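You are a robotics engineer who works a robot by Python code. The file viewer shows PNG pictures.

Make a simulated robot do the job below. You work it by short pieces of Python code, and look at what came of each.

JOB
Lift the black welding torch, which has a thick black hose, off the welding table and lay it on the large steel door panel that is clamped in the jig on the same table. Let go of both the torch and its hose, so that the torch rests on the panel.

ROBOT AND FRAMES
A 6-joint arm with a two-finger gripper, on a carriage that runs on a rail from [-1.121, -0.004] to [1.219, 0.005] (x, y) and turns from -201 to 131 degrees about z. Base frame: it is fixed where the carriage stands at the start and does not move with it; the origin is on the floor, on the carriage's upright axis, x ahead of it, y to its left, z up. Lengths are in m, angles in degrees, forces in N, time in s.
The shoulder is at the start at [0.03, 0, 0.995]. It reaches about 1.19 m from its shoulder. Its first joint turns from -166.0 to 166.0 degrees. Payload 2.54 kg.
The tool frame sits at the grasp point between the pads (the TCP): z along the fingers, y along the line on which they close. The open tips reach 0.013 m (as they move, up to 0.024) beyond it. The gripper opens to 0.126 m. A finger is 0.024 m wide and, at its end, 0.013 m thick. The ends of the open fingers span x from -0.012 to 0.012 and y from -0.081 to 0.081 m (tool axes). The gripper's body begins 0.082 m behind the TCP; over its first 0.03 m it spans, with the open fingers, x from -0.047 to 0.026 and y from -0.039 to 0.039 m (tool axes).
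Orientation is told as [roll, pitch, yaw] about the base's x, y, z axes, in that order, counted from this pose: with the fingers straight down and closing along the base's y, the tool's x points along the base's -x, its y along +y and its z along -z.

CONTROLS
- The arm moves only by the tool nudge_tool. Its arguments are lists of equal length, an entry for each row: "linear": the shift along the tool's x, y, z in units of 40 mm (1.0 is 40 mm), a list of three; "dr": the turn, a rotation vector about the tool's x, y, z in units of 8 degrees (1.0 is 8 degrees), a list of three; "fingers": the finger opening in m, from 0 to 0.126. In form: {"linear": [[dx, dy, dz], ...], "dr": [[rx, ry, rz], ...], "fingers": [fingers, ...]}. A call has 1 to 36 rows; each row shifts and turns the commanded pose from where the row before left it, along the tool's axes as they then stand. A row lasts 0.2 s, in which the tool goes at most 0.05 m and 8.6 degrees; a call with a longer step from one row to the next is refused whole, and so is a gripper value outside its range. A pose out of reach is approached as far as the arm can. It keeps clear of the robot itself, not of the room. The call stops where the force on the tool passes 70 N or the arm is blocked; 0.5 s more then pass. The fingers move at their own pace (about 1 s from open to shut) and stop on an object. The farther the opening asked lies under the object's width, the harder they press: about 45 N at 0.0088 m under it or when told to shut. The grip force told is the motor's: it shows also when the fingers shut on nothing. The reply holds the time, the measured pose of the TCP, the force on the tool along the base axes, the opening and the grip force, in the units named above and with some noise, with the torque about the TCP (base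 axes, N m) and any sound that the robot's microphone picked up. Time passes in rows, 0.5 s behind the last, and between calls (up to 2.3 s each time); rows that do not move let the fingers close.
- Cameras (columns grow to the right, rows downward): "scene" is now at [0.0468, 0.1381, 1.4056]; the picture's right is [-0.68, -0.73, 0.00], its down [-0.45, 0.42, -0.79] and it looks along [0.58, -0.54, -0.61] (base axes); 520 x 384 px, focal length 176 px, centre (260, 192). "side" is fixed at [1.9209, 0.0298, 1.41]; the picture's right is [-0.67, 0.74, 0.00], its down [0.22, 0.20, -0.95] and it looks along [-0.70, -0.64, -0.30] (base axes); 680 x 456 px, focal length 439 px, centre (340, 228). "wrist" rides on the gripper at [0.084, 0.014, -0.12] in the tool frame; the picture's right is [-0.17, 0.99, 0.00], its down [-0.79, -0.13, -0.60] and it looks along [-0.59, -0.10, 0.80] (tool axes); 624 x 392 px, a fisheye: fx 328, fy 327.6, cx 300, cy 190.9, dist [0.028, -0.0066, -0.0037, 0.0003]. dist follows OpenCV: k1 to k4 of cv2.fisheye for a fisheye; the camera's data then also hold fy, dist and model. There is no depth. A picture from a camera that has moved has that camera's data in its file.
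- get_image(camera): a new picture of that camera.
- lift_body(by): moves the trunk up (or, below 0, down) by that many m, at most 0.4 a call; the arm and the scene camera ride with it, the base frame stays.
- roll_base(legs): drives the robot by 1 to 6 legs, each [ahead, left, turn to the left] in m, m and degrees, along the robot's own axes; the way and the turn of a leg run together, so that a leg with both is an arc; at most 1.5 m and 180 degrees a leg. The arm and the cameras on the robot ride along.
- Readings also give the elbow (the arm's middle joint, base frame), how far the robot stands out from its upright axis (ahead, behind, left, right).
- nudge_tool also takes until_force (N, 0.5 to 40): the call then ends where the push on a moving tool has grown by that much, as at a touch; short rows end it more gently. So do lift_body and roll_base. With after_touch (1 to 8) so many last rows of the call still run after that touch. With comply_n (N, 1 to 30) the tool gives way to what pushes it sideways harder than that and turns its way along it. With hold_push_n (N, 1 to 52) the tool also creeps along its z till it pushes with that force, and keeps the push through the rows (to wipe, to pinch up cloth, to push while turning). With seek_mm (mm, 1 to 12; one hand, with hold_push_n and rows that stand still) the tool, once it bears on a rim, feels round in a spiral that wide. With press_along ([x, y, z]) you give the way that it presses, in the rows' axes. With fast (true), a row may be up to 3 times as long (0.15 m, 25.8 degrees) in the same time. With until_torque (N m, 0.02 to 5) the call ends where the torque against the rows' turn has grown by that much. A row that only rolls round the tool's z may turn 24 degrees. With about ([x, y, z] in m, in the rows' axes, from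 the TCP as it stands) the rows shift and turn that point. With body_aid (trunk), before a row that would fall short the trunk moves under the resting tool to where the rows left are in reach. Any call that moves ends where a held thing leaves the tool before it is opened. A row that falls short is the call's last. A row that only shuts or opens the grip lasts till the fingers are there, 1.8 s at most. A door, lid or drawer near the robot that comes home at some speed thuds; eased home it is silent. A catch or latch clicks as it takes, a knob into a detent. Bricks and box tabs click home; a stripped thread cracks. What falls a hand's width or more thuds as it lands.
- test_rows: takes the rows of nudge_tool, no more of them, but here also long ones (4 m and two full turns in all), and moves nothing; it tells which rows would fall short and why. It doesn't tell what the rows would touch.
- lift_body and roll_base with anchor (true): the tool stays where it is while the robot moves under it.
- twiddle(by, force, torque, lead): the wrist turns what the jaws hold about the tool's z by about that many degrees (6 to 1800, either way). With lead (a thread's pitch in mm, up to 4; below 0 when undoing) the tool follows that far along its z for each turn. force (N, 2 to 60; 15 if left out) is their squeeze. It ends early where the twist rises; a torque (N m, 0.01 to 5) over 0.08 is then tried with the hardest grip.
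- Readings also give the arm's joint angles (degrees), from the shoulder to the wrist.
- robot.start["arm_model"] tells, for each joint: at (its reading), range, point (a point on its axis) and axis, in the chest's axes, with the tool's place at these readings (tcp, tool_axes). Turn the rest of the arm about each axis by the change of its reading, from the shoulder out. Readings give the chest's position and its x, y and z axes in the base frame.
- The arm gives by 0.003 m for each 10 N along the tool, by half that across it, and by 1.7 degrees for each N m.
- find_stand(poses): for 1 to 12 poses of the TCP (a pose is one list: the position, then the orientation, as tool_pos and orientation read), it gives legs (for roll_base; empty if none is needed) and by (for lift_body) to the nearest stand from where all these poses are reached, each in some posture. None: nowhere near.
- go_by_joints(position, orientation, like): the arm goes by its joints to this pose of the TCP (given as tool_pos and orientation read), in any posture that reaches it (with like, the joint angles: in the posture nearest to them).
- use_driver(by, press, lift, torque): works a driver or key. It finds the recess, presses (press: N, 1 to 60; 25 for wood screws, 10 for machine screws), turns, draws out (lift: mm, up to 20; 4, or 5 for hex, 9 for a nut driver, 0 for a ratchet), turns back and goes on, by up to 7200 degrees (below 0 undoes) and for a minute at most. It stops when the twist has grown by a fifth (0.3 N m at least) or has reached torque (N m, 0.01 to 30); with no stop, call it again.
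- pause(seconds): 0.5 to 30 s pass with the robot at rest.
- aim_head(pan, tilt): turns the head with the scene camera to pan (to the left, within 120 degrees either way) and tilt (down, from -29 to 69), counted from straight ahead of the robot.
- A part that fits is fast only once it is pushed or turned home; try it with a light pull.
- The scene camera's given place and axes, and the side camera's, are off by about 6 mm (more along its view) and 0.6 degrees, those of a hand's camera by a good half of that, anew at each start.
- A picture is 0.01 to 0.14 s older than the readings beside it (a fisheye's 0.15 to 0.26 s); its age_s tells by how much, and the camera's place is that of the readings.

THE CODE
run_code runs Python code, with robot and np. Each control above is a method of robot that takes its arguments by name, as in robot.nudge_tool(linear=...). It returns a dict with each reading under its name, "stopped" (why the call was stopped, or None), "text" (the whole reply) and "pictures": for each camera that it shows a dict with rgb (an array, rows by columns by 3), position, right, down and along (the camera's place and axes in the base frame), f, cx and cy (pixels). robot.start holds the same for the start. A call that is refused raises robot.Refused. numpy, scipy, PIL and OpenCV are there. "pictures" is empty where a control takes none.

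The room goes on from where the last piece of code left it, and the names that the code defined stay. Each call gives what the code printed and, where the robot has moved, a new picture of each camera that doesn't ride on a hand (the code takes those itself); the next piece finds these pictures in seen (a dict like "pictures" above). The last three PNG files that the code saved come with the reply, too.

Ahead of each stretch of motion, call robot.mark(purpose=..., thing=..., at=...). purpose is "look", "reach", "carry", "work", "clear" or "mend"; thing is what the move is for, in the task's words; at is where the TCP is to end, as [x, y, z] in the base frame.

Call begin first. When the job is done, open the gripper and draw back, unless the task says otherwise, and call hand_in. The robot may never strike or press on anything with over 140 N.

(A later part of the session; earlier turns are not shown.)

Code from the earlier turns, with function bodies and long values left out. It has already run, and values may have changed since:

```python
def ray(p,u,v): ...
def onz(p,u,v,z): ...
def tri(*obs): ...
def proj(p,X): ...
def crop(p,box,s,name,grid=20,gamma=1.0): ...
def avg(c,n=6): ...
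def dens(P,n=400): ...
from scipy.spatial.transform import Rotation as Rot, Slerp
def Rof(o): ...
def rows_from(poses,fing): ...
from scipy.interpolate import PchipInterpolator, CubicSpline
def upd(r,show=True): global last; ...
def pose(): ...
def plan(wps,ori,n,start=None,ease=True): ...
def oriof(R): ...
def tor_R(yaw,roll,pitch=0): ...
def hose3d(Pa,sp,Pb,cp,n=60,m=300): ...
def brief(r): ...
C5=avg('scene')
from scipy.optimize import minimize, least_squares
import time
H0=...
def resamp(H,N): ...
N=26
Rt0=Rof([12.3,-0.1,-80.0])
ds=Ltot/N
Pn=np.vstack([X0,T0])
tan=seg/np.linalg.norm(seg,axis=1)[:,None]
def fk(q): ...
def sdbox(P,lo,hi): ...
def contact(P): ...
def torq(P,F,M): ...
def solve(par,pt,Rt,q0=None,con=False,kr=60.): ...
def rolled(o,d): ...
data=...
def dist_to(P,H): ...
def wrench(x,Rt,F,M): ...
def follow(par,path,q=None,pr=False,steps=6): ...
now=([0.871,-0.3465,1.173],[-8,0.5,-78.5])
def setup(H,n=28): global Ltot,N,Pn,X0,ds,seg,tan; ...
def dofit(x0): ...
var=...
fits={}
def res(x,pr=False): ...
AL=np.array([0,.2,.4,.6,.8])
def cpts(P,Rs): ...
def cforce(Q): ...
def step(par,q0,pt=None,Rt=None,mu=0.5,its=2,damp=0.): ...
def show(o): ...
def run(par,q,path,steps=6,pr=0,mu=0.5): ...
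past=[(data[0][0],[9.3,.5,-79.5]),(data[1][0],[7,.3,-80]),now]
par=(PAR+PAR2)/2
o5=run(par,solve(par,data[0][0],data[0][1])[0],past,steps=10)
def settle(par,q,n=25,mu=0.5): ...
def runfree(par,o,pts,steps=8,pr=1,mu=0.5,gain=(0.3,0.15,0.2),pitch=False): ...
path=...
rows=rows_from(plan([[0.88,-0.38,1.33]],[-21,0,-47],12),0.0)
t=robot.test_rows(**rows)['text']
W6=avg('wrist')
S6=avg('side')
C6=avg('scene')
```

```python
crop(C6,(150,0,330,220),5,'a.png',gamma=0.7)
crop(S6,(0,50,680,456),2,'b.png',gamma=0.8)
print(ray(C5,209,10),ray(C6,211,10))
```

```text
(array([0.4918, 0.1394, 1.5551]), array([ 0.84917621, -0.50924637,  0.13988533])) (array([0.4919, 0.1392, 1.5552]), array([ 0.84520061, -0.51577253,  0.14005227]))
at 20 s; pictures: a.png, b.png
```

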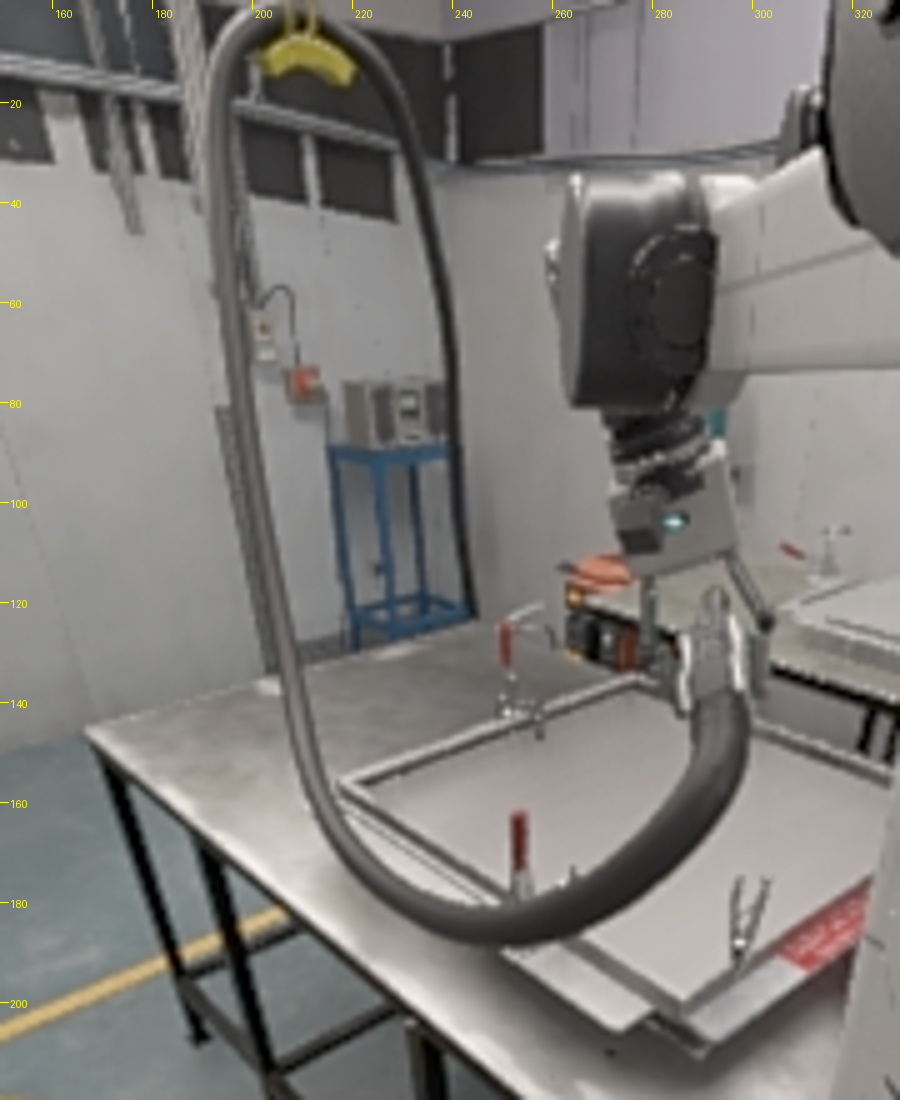

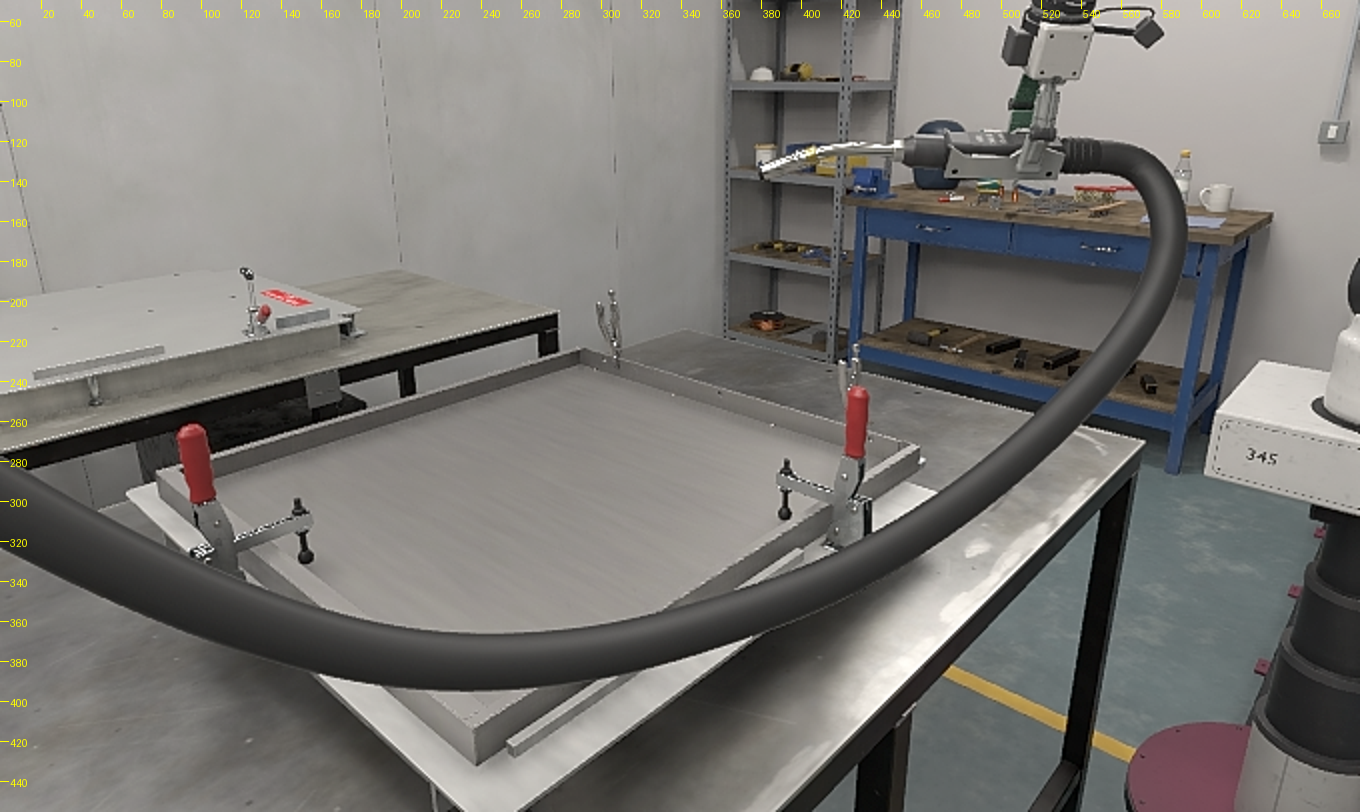

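```python
H6=hose3d(S6,[(549,127),(566,131),(578,143),(583,165),(579,190),(566,218),(540,252),(500,290),(460,319),(420,340),(380,355),(340,367),(300,375),(250,379),(200,377),(150,366),(100,349),(50,326),(0,297)],
 C6,[(293,140),(293,150),(289,159),(281,169),(270,178),(258,183),(246,184),(234,182),(223,175),(215,165),(209,148),(204,120),(199,90),(195,60),(193,40),(194,20),(197,8)])
print(H6[::4].round(3))
KA=np.array([60.,60.,300.]);NEAR=1.0
def step(par,q0,pt=None,Rt=None,mu=0.5,its=2,con=True,rigid=False):
    EI,GJ,w=par[:3];F0=np.array(par[3:6]);M0=np.array(par[6:9]);W,c=par[9:11];ka=1/np.array([par[11],par[11],par[12]])
    sc=(1+(par[13]-1)*np.exp(-(N-np.arange(N+1))*ds/0.3))[:,None]
    Fg=np.zeros((N+2,3));Fg[1:N+1,2]=-w*ds
    F=Fg.copy();F[-1]+=F0;tau0=torq(Pn,F,M0);Fa=F.sum(0);com=Rt0@[-c,0,0.008]
    Pp,Rp=fk(q0[3:].reshape(-1,3));Pp=Pp+q0[:3];Q0=cpts(Pp,Rp);Fc=cforce(Q0)[1]*con;x=q0
    if pt is None: pt=Pp[-1];Rd=Rp[-1];kp,kr=100.,2.
    else: Rd=Rt@Rt0.T;kp,kr=4000.,(200. if rigid else 34.)
    for it in range(its if con else 1):
        fn=np.linalg.norm(Fc,axis=1);I=np.where(fn>1e-6)[0];nn=Fc[I]/fn[I,None];fn=fn[I]
        def f(x,full=False):
            a=x[:3];q=x[3:].reshape(-1,3);P,Rs=fk(q);P=P+a;qt=(q*tan).sum(1)[:,None]*tan;kq=sc*(EI*(q-qt)+GJ*qt)/ds
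            E=0.5*(kq*q).sum()+(tau0*q).sum()-(Fg*(P-Pn)).sum()+0.5*(ka*a*a).sum()+Fa@a
            F=Fg.copy();e=pt-P[-1];F[-1]+=kp*e;E+=0.5*kp*e@e
            er=Rot.from_matrix(Rd@Rs[-1].T).as_rotvec();E+=0.5*kr*er@er;M=kr*er
            cw=Rs[-1]@com;E+=W*(P[-1,2]+cw[2]-1);F[-1,2]-=W;M=M+np.cross(cw,[0,0,-W])
            if con or full: Q=cpts(P,Rs);Ec,Fn=cforce(Q)
            if con:
                E+=Ec;Fq=Fn.copy()
                if len(I):
                    u=Q[I]-Q0[I];u-=(u*nn).sum(1)[:,None]*nn;s=np.sqrt((u*u).sum(1)+0.0005**2);E+=mu*fn@s;Fq[I]-=(mu*fn/s)[:,None]*u
                Fh=Fq[:N*len(AL)].reshape(N,len(AL),3);F[:N]+=(Fh*(1-AL)[None,:,None]).sum(1);F[1:N+1]+=(Fh*AL[None,:,None]).sum(1)
                Ft=Fq[N*len(AL):];F[-1]+=Ft.sum(0);M=M+np.cross(Q[N*len(AL):]-P[-1],Ft).sum(0)
            if full: return dict(q=x,P=P,F=-kp*e,M=-kr*er,Fn=Fn,Q=Q,R=Rs[-1]@Rt0)
            t=np.einsum('nji,nj->ni',Rs,torq(P,F,M));c_=np.cross(q,t);th=np.linalg.norm(q,axis=1)[:,None]+1e-6
            t=t+(1-np.cos(th))/th**2*c_+np.where(th>1e-3,(th-np.sin(th))/th**3,1/6)*np.cross(q,c_)
            return E,np.r_[ka*a+Fa-F.sum(0),(kq+tau0-t).ravel()]
        x=minimize(f,x,jac=True,method='L-BFGS-B',options=dict(maxiter=400,maxcor=40,ftol=1e-13,gtol=1e-4)).x
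        o=f(x,True);Fc=o['Fn']
    return o
data=data[:3]+[(np.array([0.882,-0.378,1.328]),rolled([-19.8,-1.6,-49.3],-17),[-1.8,-0.2,-18.1],[0.01,-0.46,-0.69],H6)]
setup(var['c'],28)
def res2(x,pr=False):
    out=[]
    for k,d in enumerate(data):
        o=step(x,np.zeros(3*(N+2)),d[0]+[0,0,0.005],d[1],con=False,rigid=True)
        wt=0.4 if k==2 else 1
        out+=list(wt*(o['F']-d[2])/0.5)+list(wt*(o['M']-d[3])/0.06)
        if d[4] is not None: e=dist_to(o['P'],d[4][6::6]);out+=list(wt*e.ravel()/0.015)
        if pr: print(o['F'].round(2),d[2],o['M'].round(2),d[3],None if d[4] is None else np.linalg.norm(e,axis=1).round(3),o['q'][:3].round(3))
    out+=[(x[9]-13)/4,(x[10]-0.045)/0.02,x[3]/3,x[4]/3,x[7]/1,x[8]/0.5,(x[2]-6)/4,(x[1]-2)/5]
    return np.array(out)
hs=np.array([.02,.05,.1,.1,.1,.1,.02,.02,.02,.1,.002,.0005,.0005,.03])
f_=least_squares(res2,np.r_[fits['c'],0.01,0.01,1.2],x_scale=hs*10,jac=lambda x:np.array([(res2(x+h*e)-res2(x-h*e))/(2*h) for h,e in zip(hs,np.eye(14))]).T,bounds=([.1,.1,1]+[-20]*6+[3,0,.001,.001,.3],[10,15,20]+[20]*6+[25,.12,.2,.2,5]),max_nfev=12)
par=f_.x;print(par.round(3),f_.cost);res2(par,True);
```

```text
[[ 0.823 -0.313  1.325  0.001]
 [ 0.814 -0.234  1.258  0.   ]
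 [ 0.918 -0.214  1.167  0.   ]
 [ 1.038 -0.225  1.103  0.   ]
 [ 1.156 -0.245  1.059  0.   ]
 [ 1.25  -0.276  1.022  0.   ]
 [ 1.36  -0.299  1.014  0.001]
 [ 1.45  -0.328  1.012  0.001]
 [ 1.529 -0.357  1.015  0.   ]
 [ 1.599 -0.386  1.027  0.001]
 [ 1.661 -0.414  1.046  0.002]
 [ 1.715 -0.439  1.072  0.001]
 [ 1.76  -0.462  1.103  0.002]
 [ 1.8   -0.482  1.14   0.002]
 [ 1.832 -0.499  1.177  0.002]]
[ 2.466  0.8    6.113 -0.868  0.391  5.283  0.122 -0.156 -0.182 12.382
  0.031  0.023  0.004  0.935] 19.35390081222682
[ -0.41   0.05 -18.64] [-0.9, -0.8, -19.3] [0.22 0.58 0.34] [0.21, 0.51, 0.35] [0.005 0.012 0.012 0.018 0.018 0.017 0.015 0.013 0.013] [ 0.029 -0.01   0.004]
[ -1.22   0.35 -19.21] [-1.5, 0.5, -19.1] [0.27 0.88 0.46] [0.26, 0.87, 0.47] None [ 0.048 -0.017  0.006]
[ -3.66   1.05 -19.67] [-3.1, 0.1, -20.2] [0.21 0.79 0.65] [0.18, 1.2, 0.68] [0.023 0.011 0.008 0.009 0.02  0.027 0.03  0.03  0.027] [ 0.104 -0.033  0.007]
[ -2.41  -0.45 -18.7 ] [-1.8, -0.2, -18.1] [ 0.01 -0.47 -0.66] [0.01, -0.46, -0.69] [0.012 0.016 0.007 0.014 0.018 0.016 0.011 0.01  0.011] [0.075 0.001 0.004]
at 20 s; pictures: none, as the robot has not moved
```

```python
now=([0.88,-0.38,1.333],[-38,0,-47])
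o6=step(par,np.zeros(3*(N+2)),np.array(now[0]),Rof(now[1]),con=False);show(o6)
for mu in (0.5,0.9):
    print('--',mu)
    path=[now,([1.34,-0.38,1.333],[-38,0,-47]),([1.335,-0.56,1.29],[-38,-8,-10]),([1.28,-0.76,1.15],[-12,-8,-10]),([1.24,-0.82,1.02],[3,-2,-12]),([1.235,-0.825,0.952],[10,0,-12])]
    ob=run(par,o6['q'],path[:2],steps=6,pr=2 if mu==.5 else 1,mu=mu)
    o=run(par,ob['q'],path[1:],steps=6,pr=1,mu=mu)
    show(settle(par,o['q'],10,mu=mu))
    print('free')
    o,_=runfree(par,ob,[[1.33,-0.6,1.28],[1.25,-0.8,1.12],[1.22,-0.83,0.955]],steps=4,pr=2,mu=mu)
    show(settle(par,o['q'],10,mu=mu));print(o['P'][::-2].round(2).tolist()[:10])
```

```text
328] [-38.  -0. -48.] F [ -3.2  -0.3 -18.9] Mt [-0.25  0.15  0.64] low [ 1.5  -0.32  0.97] hoseN [0. 0. 0.]  tN 0.0 clr [0.14, 0.15, 0.37, 0.24]
[ 1.032 -0.38   1.328] [-38.  -0. -48.] F [ -4.   -0.  -19.1] Mt [-0.11  0.18  0.46] low [ 1.57 -0.32  0.95] hoseN [0. 0. 0.]  tN 0.0 clr [0.15, 0.16, 0.39, 0.27]
[ 1.109 -0.38   1.328] [-38.  -0. -48.] F [ -4.7   0.2 -19.4] Mt [0.02 0.22 0.29] low [ 1.63 -0.32  0.93] hoseN [0. 0. 0.]  tN 0.0 clr [0.16, 0.18, 0.42, 0.31]
[ 1.185 -0.38   1.328] [-38.   0. -47.] F [ -5.4   0.5 -19.6] Mt [0.15 0.25 0.13] low [ 1.69 -0.32  0.91] hoseN [0. 0. 0.]  tN 0.0 clr [0.17, 0.2, 0.4, 0.34]
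[ 1.262 -0.38   1.328] [-38.   0. -47.] F [ -6.    0.7 -19.8] Mt [ 0.26  0.3  -0.01] low [ 1.83 -0.36  0.89] hoseN [0. 0. 0.]  tN 0.0 clr [0.18, 0.23, 0.35, 0.39]
[ 1.338 -0.38   1.328] [-39.   1. -47.] F [ -6.6   1.  -20. ] Mt [ 0.37  0.35 -0.14] low [ 1.9  -0.36  0.88] hoseN [0. 0. 0.]  tN 0.0 clr [0.21, 0.27, 0.31, 0.45]
[ 1.333 -0.56   1.285] [-38.  -7. -11.] F [ -6.1  -1.3 -20.5] Mt [0.25 0.78 0.22] low [ 1.77 -0.33  0.88] hoseN [0. 0. 0.]  tN 0.0 clr [0.05, 0.12, 0.25, 0.28]
[ 1.279 -0.76   1.145] [-12.  -7. -11.] F [ -4.    1.6 -19.2] Mt [0.1  0.82 0.22] low [ 1.62 -0.32  0.93] hoseN [0.  2.1 4. ] [ 1.37 -0.44  0.96] tN 0.0 clr [0.11, 0.06, 0.09, 0.21]
[ 1.239 -0.82   1.016] [  4.  -0. -13.] F [ -2.6   1.3 -15.5] Mt [-0.29  0.92  0.43] low [ 1.36 -0.44  0.96] hoseN [ 0.  -0.1  8.4] [ 1.35 -0.45  0.96] tN 0.0 clr [0.1, 0.05, 0.12, 0.19]
[ 1.234 -0.825  0.95 ] [ 11.   0. -12.] F [-3.1  1.  -6.6] Mt [-0.6  -0.02  0.24] low [ 1.11 -0.67  0.93] hoseN [ 0.  -1.7 11. ] [ 1.31 -0.47  0.96] tN 6.8 clr [0.1, 0.05, 0.13, 0.18]
[ 1.23  -0.831  0.948] [ 19.  -0. -12.] F [-0. -0. -0.] Mt [ 0.  0. -0.] low [ 1.14 -0.8   0.93] hoseN [ 0.  -1.4  9.1] [ 1.32 -0.47  0.96] tN 15.4 clr [0.1, 0.05, 0.13, 0.18]
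free
[ 1.335 -0.435  1.315] [-45.   4. -47.] F [ -6.4   0.6 -19.7] Mt [0.07 0.08 0.01] low [ 1.8  -0.35  0.87] hoseN [0. 0. 0.]  tN 0.0 clr [0.16, 0.22, 0.26, 0.41]
[ 1.333 -0.49   1.302] [-45.   5. -46.] F [ -6.4   0.3 -19.7] Mt [ 0.01 -0.02 -0.02] low [ 1.8  -0.38  0.86] hoseN [0. 0. 0.]  tN 0.0 clr [0.12, 0.19, 0.22, 0.38]
[ 1.33  -0.545  1.288] [-44.   7. -43.] F [ -6.4  -0.  -19.8] Mt [-0.01 -0.08 -0.02] low [ 1.79 -0.38  0.86] hoseN [0.  0.  0.1] [ 1.79 -0.38  0.86] tN 0.0 clr [0.09, 0.17, 0.18, 0.34]
[ 1.328 -0.6    1.275] [-41.   8. -39.] F [ -6.1   0.1 -20.1] Mt [-0.02 -0.1  -0.06] low [ 1.79 -0.37  0.86] hoseN [0.  0.7 0.2] [ 1.56 -0.38  0.92] tN 0.0 clr [0.08, 0.15, 0.15, 0.31]
[ 1.307 -0.65   1.235] [-34.   9. -36.] F [ -5.6   0.3 -19.8] Mt [-0.03 -0.09 -0.07] low [ 1.78 -0.36  0.88] hoseN [0.  1.2 0.7] [ 1.53 -0.38  0.92] tN 0.0 clr [0.06, 0.12, 0.13, 0.27]
[ 1.288 -0.7    1.195] [-27.  10. -32.] F [ -5.    0.6 -19.7] Mt [-0.03 -0.04 -0.11] low [ 1.76 -0.34  0.89] hoseN [0.  1.6 1.7] [ 1.51 -0.38  0.93] tN 0.0 clr [0.07, 0.09, 0.12, 0.24]
[ 1.268 -0.75   1.155] [-21.  10. -28.] F [ -4.5   0.7 -19.4] Mt [-0.03  0.02 -0.12] low [ 1.65 -0.35  0.91] hoseN [0.  1.5 2.8] [ 1.52 -0.39  0.93] tN 0.0 clr [0.09, 0.07, 0.13, 0.21]
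[ 1.249 -0.8    1.115] [-12.  10. -25.] F [ -4.    1.9 -18.4] Mt [-0.06  0.27 -0.14] low [ 1.62 -0.35  0.93] hoseN [0.  2.  4.4] [ 1.39 -0.45  0.96] tN 0.0 clr [0.11, 0.06, 0.16, 0.2]
[ 1.241 -0.807  1.075] [ -5.   9. -22.] F [ -4.1   0.5 -17.2] Mt [-0.02  0.44 -0.14] low [ 1.62 -0.35  0.94] hoseN [0.  2.  5.8] [ 1.39 -0.45  0.96] tN 0.0 clr [0.11, 0.05, 0.16, 0.19]
[ 1.234 -0.815  1.034] [  2.   7. -20.] F [ -2.8   0.9 -16.6] Mt [-0.08  0.6   0.19] low [ 1.54 -0.37  0.95] hoseN [0.  1.  7.2] [ 1.38 -0.45  0.96] tN 0.0 clr [0.11, 0.05, 0.15, 0.19]
[ 1.227 -0.822  0.992] [  9.   4. -20.] F [ -2.7   1.2 -15.6] Mt [-0.06  0.89  0.12] low [ 1.46 -0.41  0.96] hoseN [0.  0.4 8.8] [ 1.38 -0.45  0.96] tN 0.0 clr [0.11, 0.05, 0.16, 0.18]
[ 1.22  -0.829  0.952] [ 17.   1. -19.] F [ -1.    2.4 -11.2] Mt [-0.13  0.4  -0.37] low [ 1.13 -0.79  0.94] hoseN [ 0.  -1.2 10.2] [ 1.35 -0.47  0.96] tN 3.3 clr [0.11, 0.05, 0.16, 0.18]
[ 1.216 -0.831  0.948] [ 19.  -0. -18.] F [-0. -0. -0.] Mt [-0.  0. -0.] low [ 1.13 -0.79  0.93] hoseN [ 0.  -1.3  9.9] [ 1.34 -0.47  0.96] tN 14.9 clr [0.11, 0.05, 0.16, 0.18]
[[1.22, -0.83, 0.95], [1.09, -0.74, 0.94], [1.17, -0.6, 0.94], [1.3, -0.5, 0.96], [1.45, -0.41, 0.97], [1.6, -0.34, 0.98], [1.77, -0.3, 1.0], [1.92, -0.29, 1.06], [2.05, -0.32, 1.17], [2.14, -0.38, 1.3]]
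-- 0.9
[ 1.338 -0.38   1.328] [-39.   1. -47.] F [ -6.6   1.  -20. ] Mt [ 0.37  0.35 -0.14] low [ 1.9  -0.36  0.88] hoseN [0. 0. 0.]  tN 0.0 clr [0.21, 0.27, 0.31, 0.45]
[ 1.333 -0.56   1.285] [-38.  -7. -11.] F [ -6.1  -1.3 -20.5] Mt [0.25 0.78 0.22] low [ 1.77 -0.33  0.88] hoseN [0. 0. 0.]  tN 0.0 clr [0.05, 0.12, 0.25, 0.28]
[ 1.279 -0.759  1.145] [-12.  -7. -11.] F [ -2.7   2.9 -19.8] Mt [0.06 0.74 0.51] low [ 1.63 -0.32  0.93] hoseN [0.  2.1 4.1] [ 1.37 -0.44  0.96] tN 0.0 clr [0.11, 0.06, 0.09, 0.21]
[ 1.24  -0.819  1.016] [  4.  -1. -14.] F [  0.1   3.9 -15.6] Mt [-0.37  0.81  1.01] low [ 1.44 -0.4   0.96] hoseN [0.  0.  8.5] [ 1.36 -0.45  0.96] tN 0.0 clr [0.11, 0.05, 0.13, 0.19]
[ 1.235 -0.824  0.95 ] [ 11.   0. -13.] F [-0.7  3.8 -6.2] Mt [-0.68 -0.11  0.81] low [ 1.11 -0.67  0.93] hoseN [ 0.  -1.9 10.9] [ 1.32 -0.47  0.96] tN 6.7 clr [0.11, 0.05, 0.13, 0.19]
[ 1.233 -0.828  0.948] [ 19.  -0. -14.] F [-0. -0. -0.] Mt [-0.  0. -0.] low [ 1.14 -0.8   0.93] hoseN [ 0.  -1.7  9.4] [ 1.33 -0.47  0.96] tN 15.1 clr [0.11, 0.05, 0.13, 0.18]
free
[ 1.335 -0.435  1.315] [-45.   4. -47.] F [ -6.4   0.6 -19.7] Mt [0.07 0.08 0.01] low [ 1.8  -0.35  0.87] hoseN [0. 0. 0.]  tN 0.0 clr [0.16, 0.22, 0.26, 0.41]
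[ 1.333 -0.49   1.302] [-45.   5. -46.] F [ -6.4   0.3 -19.7] Mt [ 0.01 -0.02 -0.02] low [ 1.8  -0.38  0.86] hoseN [0. 0. 0.]  tN 0.0 clr [0.12, 0.19, 0.22, 0.38]
[ 1.331 -0.545  1.288] [-44.   7. -43.] F [ -6.3  -0.  -19.8] Mt [-0.02 -0.08 -0.01] low [ 1.79 -0.38  0.86] hoseN [0. 0. 0.]  tN 0.0 clr [0.09, 0.17, 0.18, 0.34]
[ 1.329 -0.6    1.275] [-41.   8. -39.] F [ -5.9   0.3 -20.3] Mt [-0.02 -0.09 -0.06] low [ 1.79 -0.37  0.86] hoseN [0.  0.8 0.2] [ 1.56 -0.38  0.92] tN 0.0 clr [0.08, 0.16, 0.15, 0.31]
[ 1.308 -0.65   1.235] [-34.   9. -37.] F [ -5.    0.7 -20.3] Mt [-0.04 -0.07 -0.08] low [ 1.78 -0.36  0.88] hoseN [0.  1.4 0.8] [ 1.54 -0.38  0.92] tN 0.0 clr [0.07, 0.13, 0.13, 0.28]
[ 1.288 -0.7    1.195] [-27.  10. -35.] F [ -4.1   1.3 -20.2] Mt [-0.04 -0.04 -0.08] low [ 1.77 -0.34  0.89] hoseN [0.  1.8 1.7] [ 1.54 -0.38  0.92] tN 0.0 clr [0.08, 0.1, 0.13, 0.25]
[ 1.269 -0.75   1.155] [-20.  10. -32.] F [ -3.4   1.8 -20. ] Mt [-0.03  0.02 -0.11] low [ 1.67 -0.35  0.91] hoseN [0.  1.6 2.8] [ 1.54 -0.39  0.93] tN 0.0 clr [0.1, 0.08, 0.15, 0.22]
[ 1.249 -0.799  1.115] [-12.  11. -30.] F [ -2.6   4.1 -19.2] Mt [-0.06  0.29 -0.16] low [ 1.64 -0.35  0.92] hoseN [0.  2.4 4.8] [ 1.41 -0.44  0.96] tN 0.0 clr [0.11, 0.07, 0.18, 0.21]
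[ 1.241 -0.806  1.075] [ -5.  10. -28.] F [ -3.6   2.  -17.4] Mt [ 0.02  0.51 -0.35] low [ 1.64 -0.35  0.94] hoseN [0.  2.6 6.2] [ 1.41 -0.44  0.96] tN 0.0 clr [0.11, 0.06, 0.18, 0.2]
[ 1.235 -0.813  1.033] [  2.   7. -25.] F [ -0.5   4.  -16.9] Mt [-0.1   0.63  0.34] low [ 1.64 -0.35  0.95] hoseN [0.  1.6 7.6] [ 1.41 -0.45  0.96] tN 0.0 clr [0.12, 0.06, 0.17, 0.2]
[ 1.228 -0.821  0.992] [  9.   4. -24.] F [  0.7   4.6 -15.5] Mt [-0.16  0.83  0.62] low [ 1.48 -0.41  0.96] hoseN [0.  0.3 9.2] [ 1.4  -0.45  0.96] tN 0.0 clr [0.12, 0.06, 0.17, 0.19]
[ 1.221 -0.828  0.952] [ 18.   1. -25.] F [  2.3   7.9 -10.4] Mt [-0.2   0.5  -0.48] low [ 1.14 -0.78  0.94] hoseN [ 0.  -1.4 10.5] [ 1.37 -0.47  0.96] tN 3.4 clr [0.12, 0.06, 0.18, 0.19]
[ 1.219 -0.828  0.948] [ 19.  -0. -24.] F [-0. -0. -0.] Mt [-0.  0. -0.] low [ 1.13 -0.78  0.93] hoseN [ 0.  -1.3 10.9] [ 1.37 -0.47  0.96] tN 14.2 clr [0.12, 0.06, 0.18, 0.19]
[[1.22, -0.83, 0.95], [1.1, -0.73, 0.94], [1.19, -0.59, 0.95], [1.33, -0.49, 0.96], [1.47, -0.41, 0.97], [1.63, -0.35, 0.98], [1.79, -0.31, 1.0], [1.95, -0.3, 1.06], [2.07, -0.33, 1.17], [2.16, -0.39, 1.3]]
at 20 s; pictures: none, as the robot has not moved
```

```python
robot.mark(purpose='carry',thing='black welding torch',at=[1.34,-0.38,1.33])
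r=brief(robot.roll_base(legs=[[0.46,0,0]]))
print('Mt',pose()[1].T@np.array(r['moment']), r['chest position'])
W7=avg('wrist');S7=avg('side');C7=avg('scene')
crop(W7,(0,0,624,392),2,'c.png',gamma=0.8)
crop(C7,(150,0,370,260),4,'a.png',gamma=0.7)
crop(S7,(0,0,680,456),2,'b.png',gamma=0.8)
```

```text
{'stopped': None, 'clock': 23.2, 'tool_pos': [1.3375, -0.3796, 1.3305], 'orientation': [-21.7, -0.1, -47.8], 'ft_force': [-5.2, 0.2, -20.6], 'moment': [-0.11, 0.8, -0.04], 'grip_width': 0.043, 'grasp_force': 44.4, 'robot x, y, heading': [0.9107, 0.0061, 0.0], 'joint angles': [35.0, 7.1, 0.0, 95.4, -21.2, 94.6, 12.1], 'elbow': [0.9822, -0.0253, 1.5873]}
Mt [ 0.66660174  0.43794007 -0.13247873] [0.9083, 0.0026, 1.1435]
at 23 s; pictures: scene, side, c.png, a.png, b.png
```

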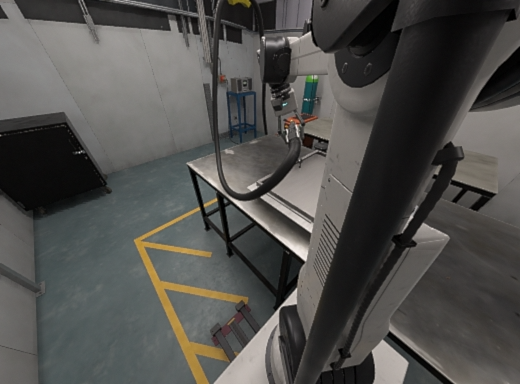

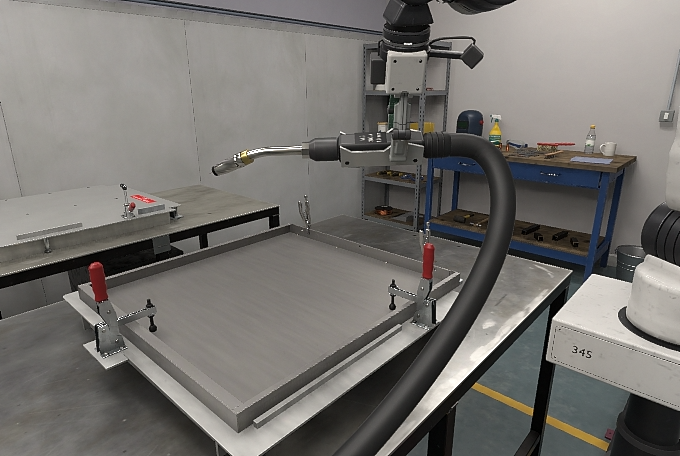

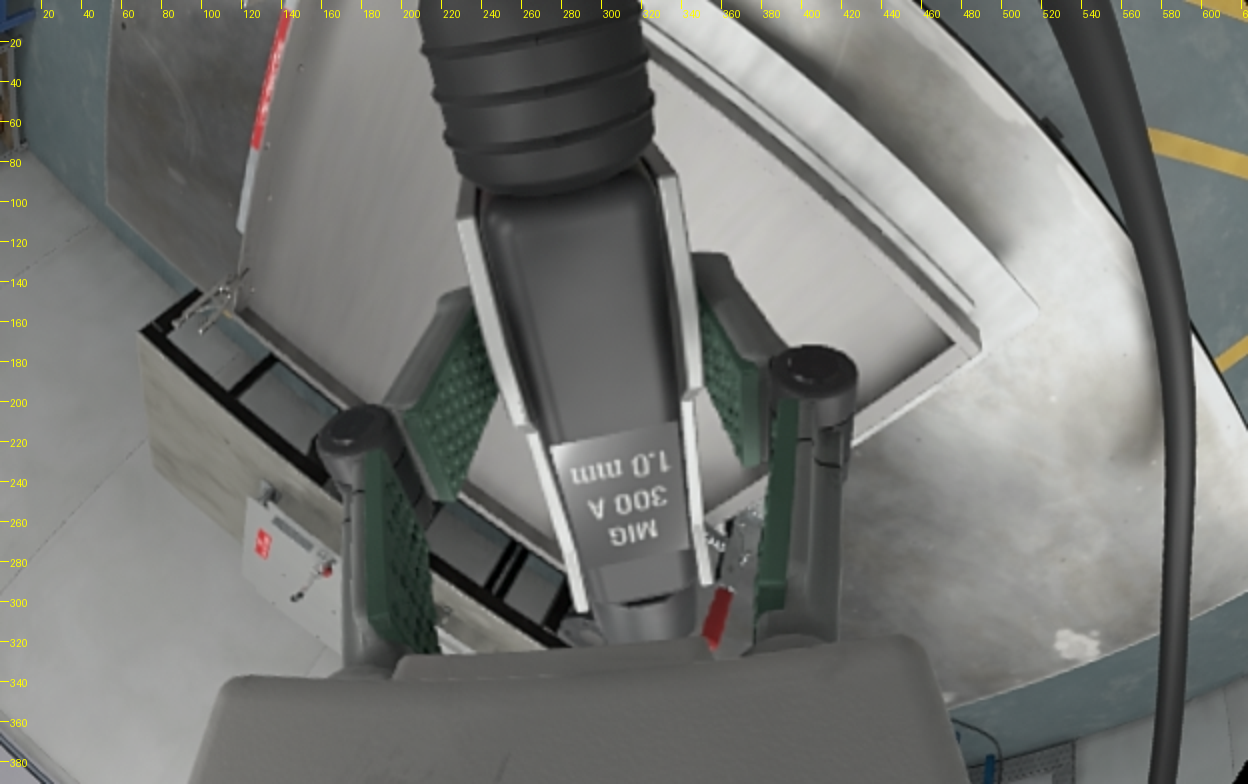

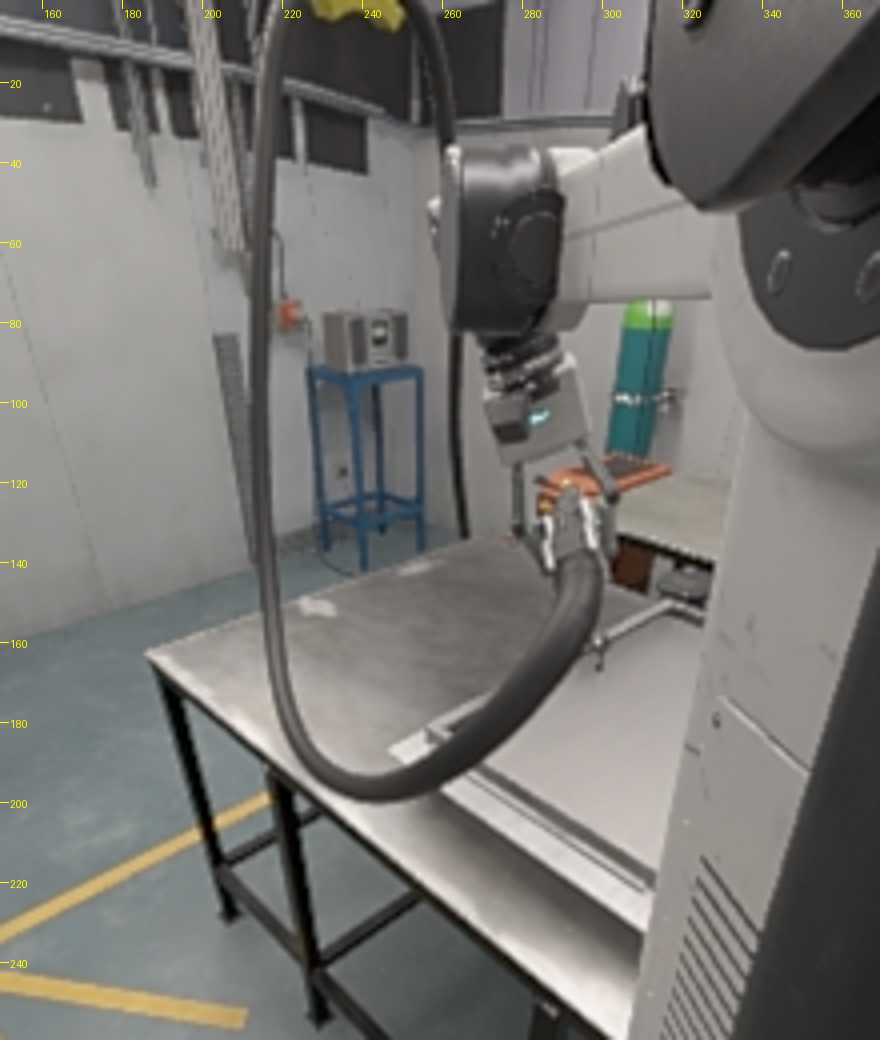

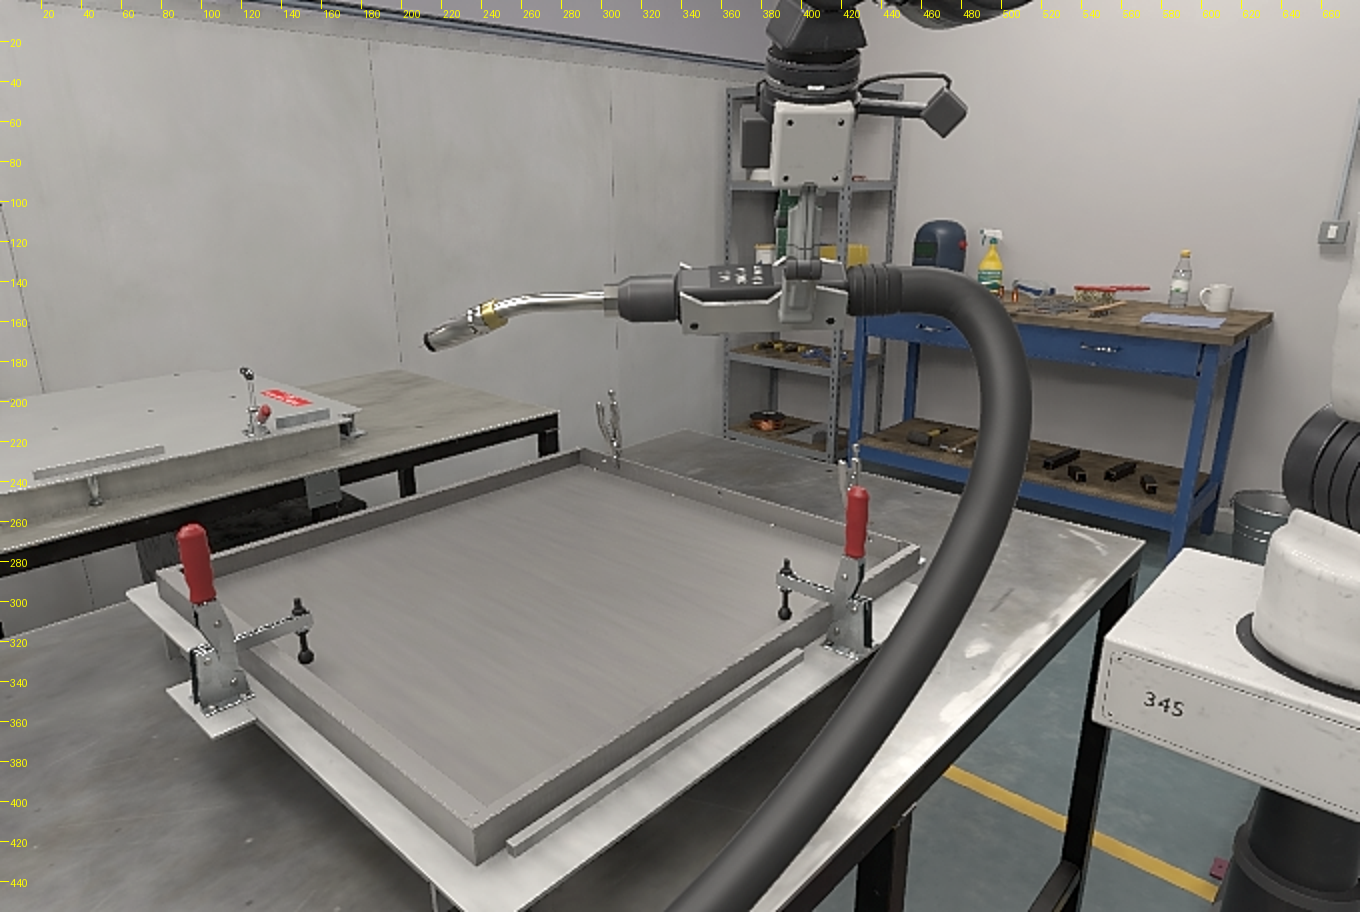

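```python
def cam_in_tool(Wp,p,R):
    q=dict(Wp);q['position']=R.T@(Wp['position']-p)
    for k in ('right','down','along'): q[k]=R.T@Wp[k]
    return q
p7,R7=pose();Wt=cam_in_tool(W7,p7,R7)
# torch points in the tool frame of picture W2
MP=np.array([[-0.0887,-0.0216,-0.0048],[-0.0884,0.0189,-0.0087],[-0.0034,-0.0211,-0.0042],[-0.005,0.0189,-0.0057],[-0.0124,-0.0149,-0.0056],[-0.0144,0.014,-0.0059],[-0.0645,0.0136,-0.0081]])
p2,R2=np.array([0.6091,-0.3462,0.8821]),Rof([11.6,0.1,-80.1])
tipM=R2.T@(np.array([0.668,-0.632,0.848])-p2);print('tip',tipM)
def pnp(uv,extra=None):
    def f(x):
        Rr=Rot.from_rotvec(x[:3]);Q=Rr.apply(MP)+x[3:]
        e=[proj(Wt,q)-u for q,u in zip(Q,uv)]
        if extra: e.append(0.5*(proj(extra[0],extra[1]+extra[2]@(Rr.apply(tipM)+x[3:]))-extra[3]))
        return np.ravel(e)
    s=least_squares(f,np.zeros(6));return np.degrees(s.x[:3]).round(1),s.x[3:].round(4),np.abs(s.fun).max().round(1),(Rot.from_rotvec(s.x[:3]).apply(tipM)+s.x[3:]).round(3)
print('gripped',pnp([(283,317),(349,313),(246,211),(338,202),(265,225),(329,221),(338,291)]))
print('now',pnp([(290,305),(353,292),(259,212),(348,194),(275,222),(337,211),(343,274)],(S7,p7,R7,(214,173))))
print('now',pnp([(290,305),(353,292),(259,212),(348,194),(275,222),(337,211),(343,274)]))
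for mu in (0.5,0.9):
    now=([1.34,-0.38,1.333],[-38,-3,-48])
    o7=step(par,np.zeros(3*(N+2)),np.array(now[0]),Rof(now[1]),con=False);show(o7)
    path=[now,([1.335,-0.6,1.29],[-41,2,-35]),([1.27,-0.765,1.14],[-18,3,-26]),([1.235,-0.79,1.03],[-2,2,-21]),([1.23,-0.79,0.952],[8,0,-20])]
    o=run(par,o7['q'],path,steps=3,pr=2 if mu==.5 else 1,mu=mu);show(settle(par,o['q'],10,mu=mu))
```

```text
tip [-0.29172994  0.00194973  0.0346915 ]
gripped (array([ 2.3, -0.7,  0.6]), array([-0.0002, -0.004 , -0.0037]), np.float64(0.9), array([-0.292, -0.006,  0.027]))
now (array([10.6,  4.8,  0.5]), array([-0.003 , -0.0004,  0.002 ]), np.float64(3.8), array([-0.291, -0.01 ,  0.06 ]))
now (array([11.3,  5.6,  0.9]), array([-0.0009, -0.    , -0.0007]), np.float64(1.5), array([-0.288, -0.012,  0.062]))
[ 1.338 -0.38   1.328] [-39.  -2. -48.] F [ -6.7   1.1 -20.2] Mt [ 0.42  0.45 -0.33] low [ 1.9  -0.37  0.87] hoseN [0. 0. 0.]  tN 0.0 clr [0.21, 0.26, 0.32, 0.45]
[ 1.337 -0.453  1.314] [-40.  -1. -44.] F [ -6.7   0.6 -20.2] Mt [ 0.34  0.34 -0.29] low [ 1.82 -0.36  0.87] hoseN [0. 0. 0.]  tN 0.0 clr [0.14, 0.21, 0.26, 0.39]
[ 1.335 -0.527  1.299] [-40.   1. -39.] F [ -6.6   0.  -20.2] Mt [ 0.25  0.23 -0.23] low [ 1.8  -0.38  0.86] hoseN [0. 0. 0.]  tN 0.0 clr [0.1, 0.17, 0.21, 0.35]
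[ 1.333 -0.6    1.285] [-41.   3. -35.] F [ -6.1   0.4 -20.3] Mt [-0.01  0.18 -0.27] low [ 1.79 -0.37  0.87] hoseN [0.  1.  0.4] [ 1.56 -0.38  0.92] tN 0.0 clr [0.08, 0.15, 0.17, 0.31]
[ 1.312 -0.655  1.235] [-33.   3. -32.] F [ -5.5   0.5 -19.8] Mt [-0.04  0.22 -0.31] low [ 1.79 -0.35  0.88] hoseN [0.  1.6 1.2] [ 1.54 -0.38  0.92] tN 0.0 clr [0.07, 0.12, 0.13, 0.27]
[ 1.29  -0.71   1.185] [-26.   3. -29.] F [ -4.7   1.1 -19.6] Mt [-0.08  0.26 -0.31] low [ 1.76 -0.33  0.9 ] hoseN [0.  2.2 2.4] [ 1.52 -0.38  0.92] tN 0.0 clr [0.09, 0.08, 0.11, 0.24]
[ 1.269 -0.764  1.135] [-18.   4. -26.] F [ -3.8   2.7 -18.3] Mt [-0.23  0.55 -0.23] low [ 1.65 -0.34  0.92] hoseN [0.  2.7 4.8] [ 1.39 -0.44  0.96] tN 0.0 clr [0.11, 0.06, 0.13, 0.21]
[ 1.258 -0.773  1.099] [-12.   4. -24.] F [ -3.    1.7 -16.7] Mt [-0.32  0.69 -0.05] low [ 1.65 -0.34  0.93] hoseN [0.  2.6 6.4] [ 1.39 -0.44  0.96] tN 0.0 clr [0.1, 0.05, 0.13, 0.2]
[ 1.246 -0.781  1.063] [ -7.   4. -23.] F [ -2.3   1.4 -15.6] Mt [-0.4   0.82  0.13] low [ 1.65 -0.34  0.94] hoseN [0.  2.2 8. ] [ 1.38 -0.44  0.96] tN 0.0 clr [0.1, 0.04, 0.14, 0.19]
[ 1.235 -0.79   1.026] [ -1.   4. -22.] F [ -1.7   1.3 -14.7] Mt [-0.49  0.95  0.3 ] low [ 1.55 -0.36  0.95] hoseN [0.  1.6 9.5] [ 1.36 -0.45  0.96] tN 0.0 clr [0.1, 0.04, 0.15, 0.18]
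[ 1.233 -0.79   1.001] [  2.   3. -21.] F [ -2.7  -0.6 -13.5] Mt [-0.55  1.16  0.12] low [ 1.55 -0.36  0.96] hoseN [ 0.   0.9 11.1] [ 1.35 -0.45  0.96] tN 0.0 clr [0.09, 0.04, 0.15, 0.18]
[ 1.231 -0.79   0.975] [  6.   3. -20.] F [ -2.7  -1.3 -12.3] Mt [-0.67  1.39  0.15] low [ 1.18 -0.56  0.96] hoseN [ 0.  -0.7 12.4] [ 1.32 -0.47  0.96] tN 0.0 clr [0.09, 0.04, 0.15, 0.18]
[ 1.229 -0.791  0.951] [  9.   0. -21.] F [-3.6 -2.2 -3.5] Mt [-0.82  0.11  0.34] low [ 1.1  -0.7   0.94] hoseN [ 0.  -2.3 13.8] [ 1.31 -0.48  0.96] tN 7.3 clr [0.09, 0.04, 0.15, 0.18]
[ 1.224 -0.798  0.948] [ 21.  -0. -20.] F [-0. -0. -0.] Mt [ 0.  0. -0.] low [ 1.14 -0.76  0.94] hoseN [ 0.  -0.7 10.9] [ 1.32 -0.47  0.96] tN 14.0 clr [0.09, 0.04, 0.15, 0.18]
[ 1.338 -0.38   1.328] [-39.  -2. -48.] F [ -6.7   1.1 -20.2] Mt [ 0.42  0.45 -0.33] low [ 1.9  -0.37  0.87] hoseN [0. 0. 0.]  tN 0.0 clr [0.21, 0.26, 0.32, 0.45]
[ 1.334 -0.6    1.285] [-41.   2. -35.] F [ -5.8   0.5 -20.5] Mt [-0.03  0.17 -0.21] low [ 1.79 -0.37  0.87] hoseN [0.  1.  0.4] [ 1.56 -0.38  0.92] tN 0.0 clr [0.08, 0.15, 0.17, 0.31]
[ 1.27  -0.764  1.135] [-18.   4. -27.] F [ -1.8   4.  -19. ] Mt [-0.31  0.51  0.16] low [ 1.66 -0.34  0.92] hoseN [0.  2.9 4.8] [ 1.4  -0.44  0.96] tN 0.0 clr [0.11, 0.07, 0.13, 0.21]
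[ 1.235 -0.789  1.026] [ -1.   3. -23.] F [  1.9   3.7 -15. ] Mt [-0.6   0.85  1.04] low [ 1.57 -0.37  0.95] hoseN [0.  1.5 9.8] [ 1.38 -0.45  0.96] tN 0.0 clr [0.1, 0.04, 0.15, 0.19]
[ 1.23  -0.79   0.951] [  9.   0. -22.] F [-0.2 -0.  -3.3] Mt [-0.89  0.    1.07] low [ 1.1  -0.7   0.94] hoseN [ 0.  -1.9 13.8] [ 1.34 -0.47  0.96] tN 7.2 clr [0.1, 0.04, 0.15, 0.18]
[ 1.227 -0.795  0.948] [ 21.  -0. -22.] F [-0. -0. -0.] Mt [-0.  0. -0.] low [ 1.14 -0.75  0.94] hoseN [ 0.  -0.5 11.4] [ 1.33 -0.47  0.96] tN 13.8 clr [0.1, 0.04, 0.15, 0.18]
at 23 s; pictures: none, as the robot has not moved
```

```python
def plan2(keys,n):
    p0,Ra=pose()
    P=np.array([p0]+[np.array(k[0],float) for k in keys]);O=np.array([oriof(Ra)]+[np.array(k[1],float) for k in keys])
    s=np.r_[0,np.cumsum(np.linalg.norm(np.diff(P,axis=0),axis=1)+0.003*np.linalg.norm(np.diff(O,axis=0),axis=1))];s/=s[-1]
    f=PchipInterpolator(s,P);g=PchipInterpolator(s,O)
    v=np.array([min(1,(i+.7)/3,(n-i-.3)/3) for i in range(n)]);t=np.r_[0,np.cumsum(v)];t/=t[-1]
    return [(f(x),Rof(g(x))) for x in t]
keys=[([1.335,-0.6,1.29],[-25,2,-36]),([1.275,-0.755,1.15],[-8,5,-27]),([1.245,-0.785,1.06],[5,5,-23])]
print(robot.test_rows(**rows_from(plan2(keys+[([1.23,-0.795,0.95],[24,-5,-20])],30),0.0))['text'])
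rows=rows_from(plan2(keys,24),0.0)
t=robot.test_rows(**rows)['text'];print(t)
robot.mark(purpose='carry',thing='black welding torch',at=[1.245,-0.785,1.06])
if 'every row' in t:
    r=brief(robot.nudge_tool(**rows))
    print('Mt',pose()[1].T@np.array(r['moment']))
W8=avg('wrist');S8=avg('side');C8=avg('scene')
crop(W8,(0,0,624,392),2,'c.png',gamma=0.8)
crop(S8,(0,0,680,456),2,'b.png',gamma=0.8)
```

```text
every row is in reach
every row is in reach
{'stopped': None, 'clock': 28.6, 'tool_pos': [1.2446, -0.7847, 1.0594], 'orientation': [5.5, 4.8, -24.0], 'ft_force': [-2.6, 2.5, -16.0], 'moment': [0.46, 0.24, -0.26], 'grip_width': 0.043, 'grasp_force': 44.6, 'robot x, y, heading': [0.9112, 0.0061, 0.0], 'joint angles': [69.0, 56.7, 0.0, 103.5, 0.6, 97.2, -44.6], 'elbow': [1.0717, -0.3429, 1.3887]}
Mt [-0.3432389   0.38223393  0.26997088]
at 29 s; pictures: scene, side, c.png, b.png
```

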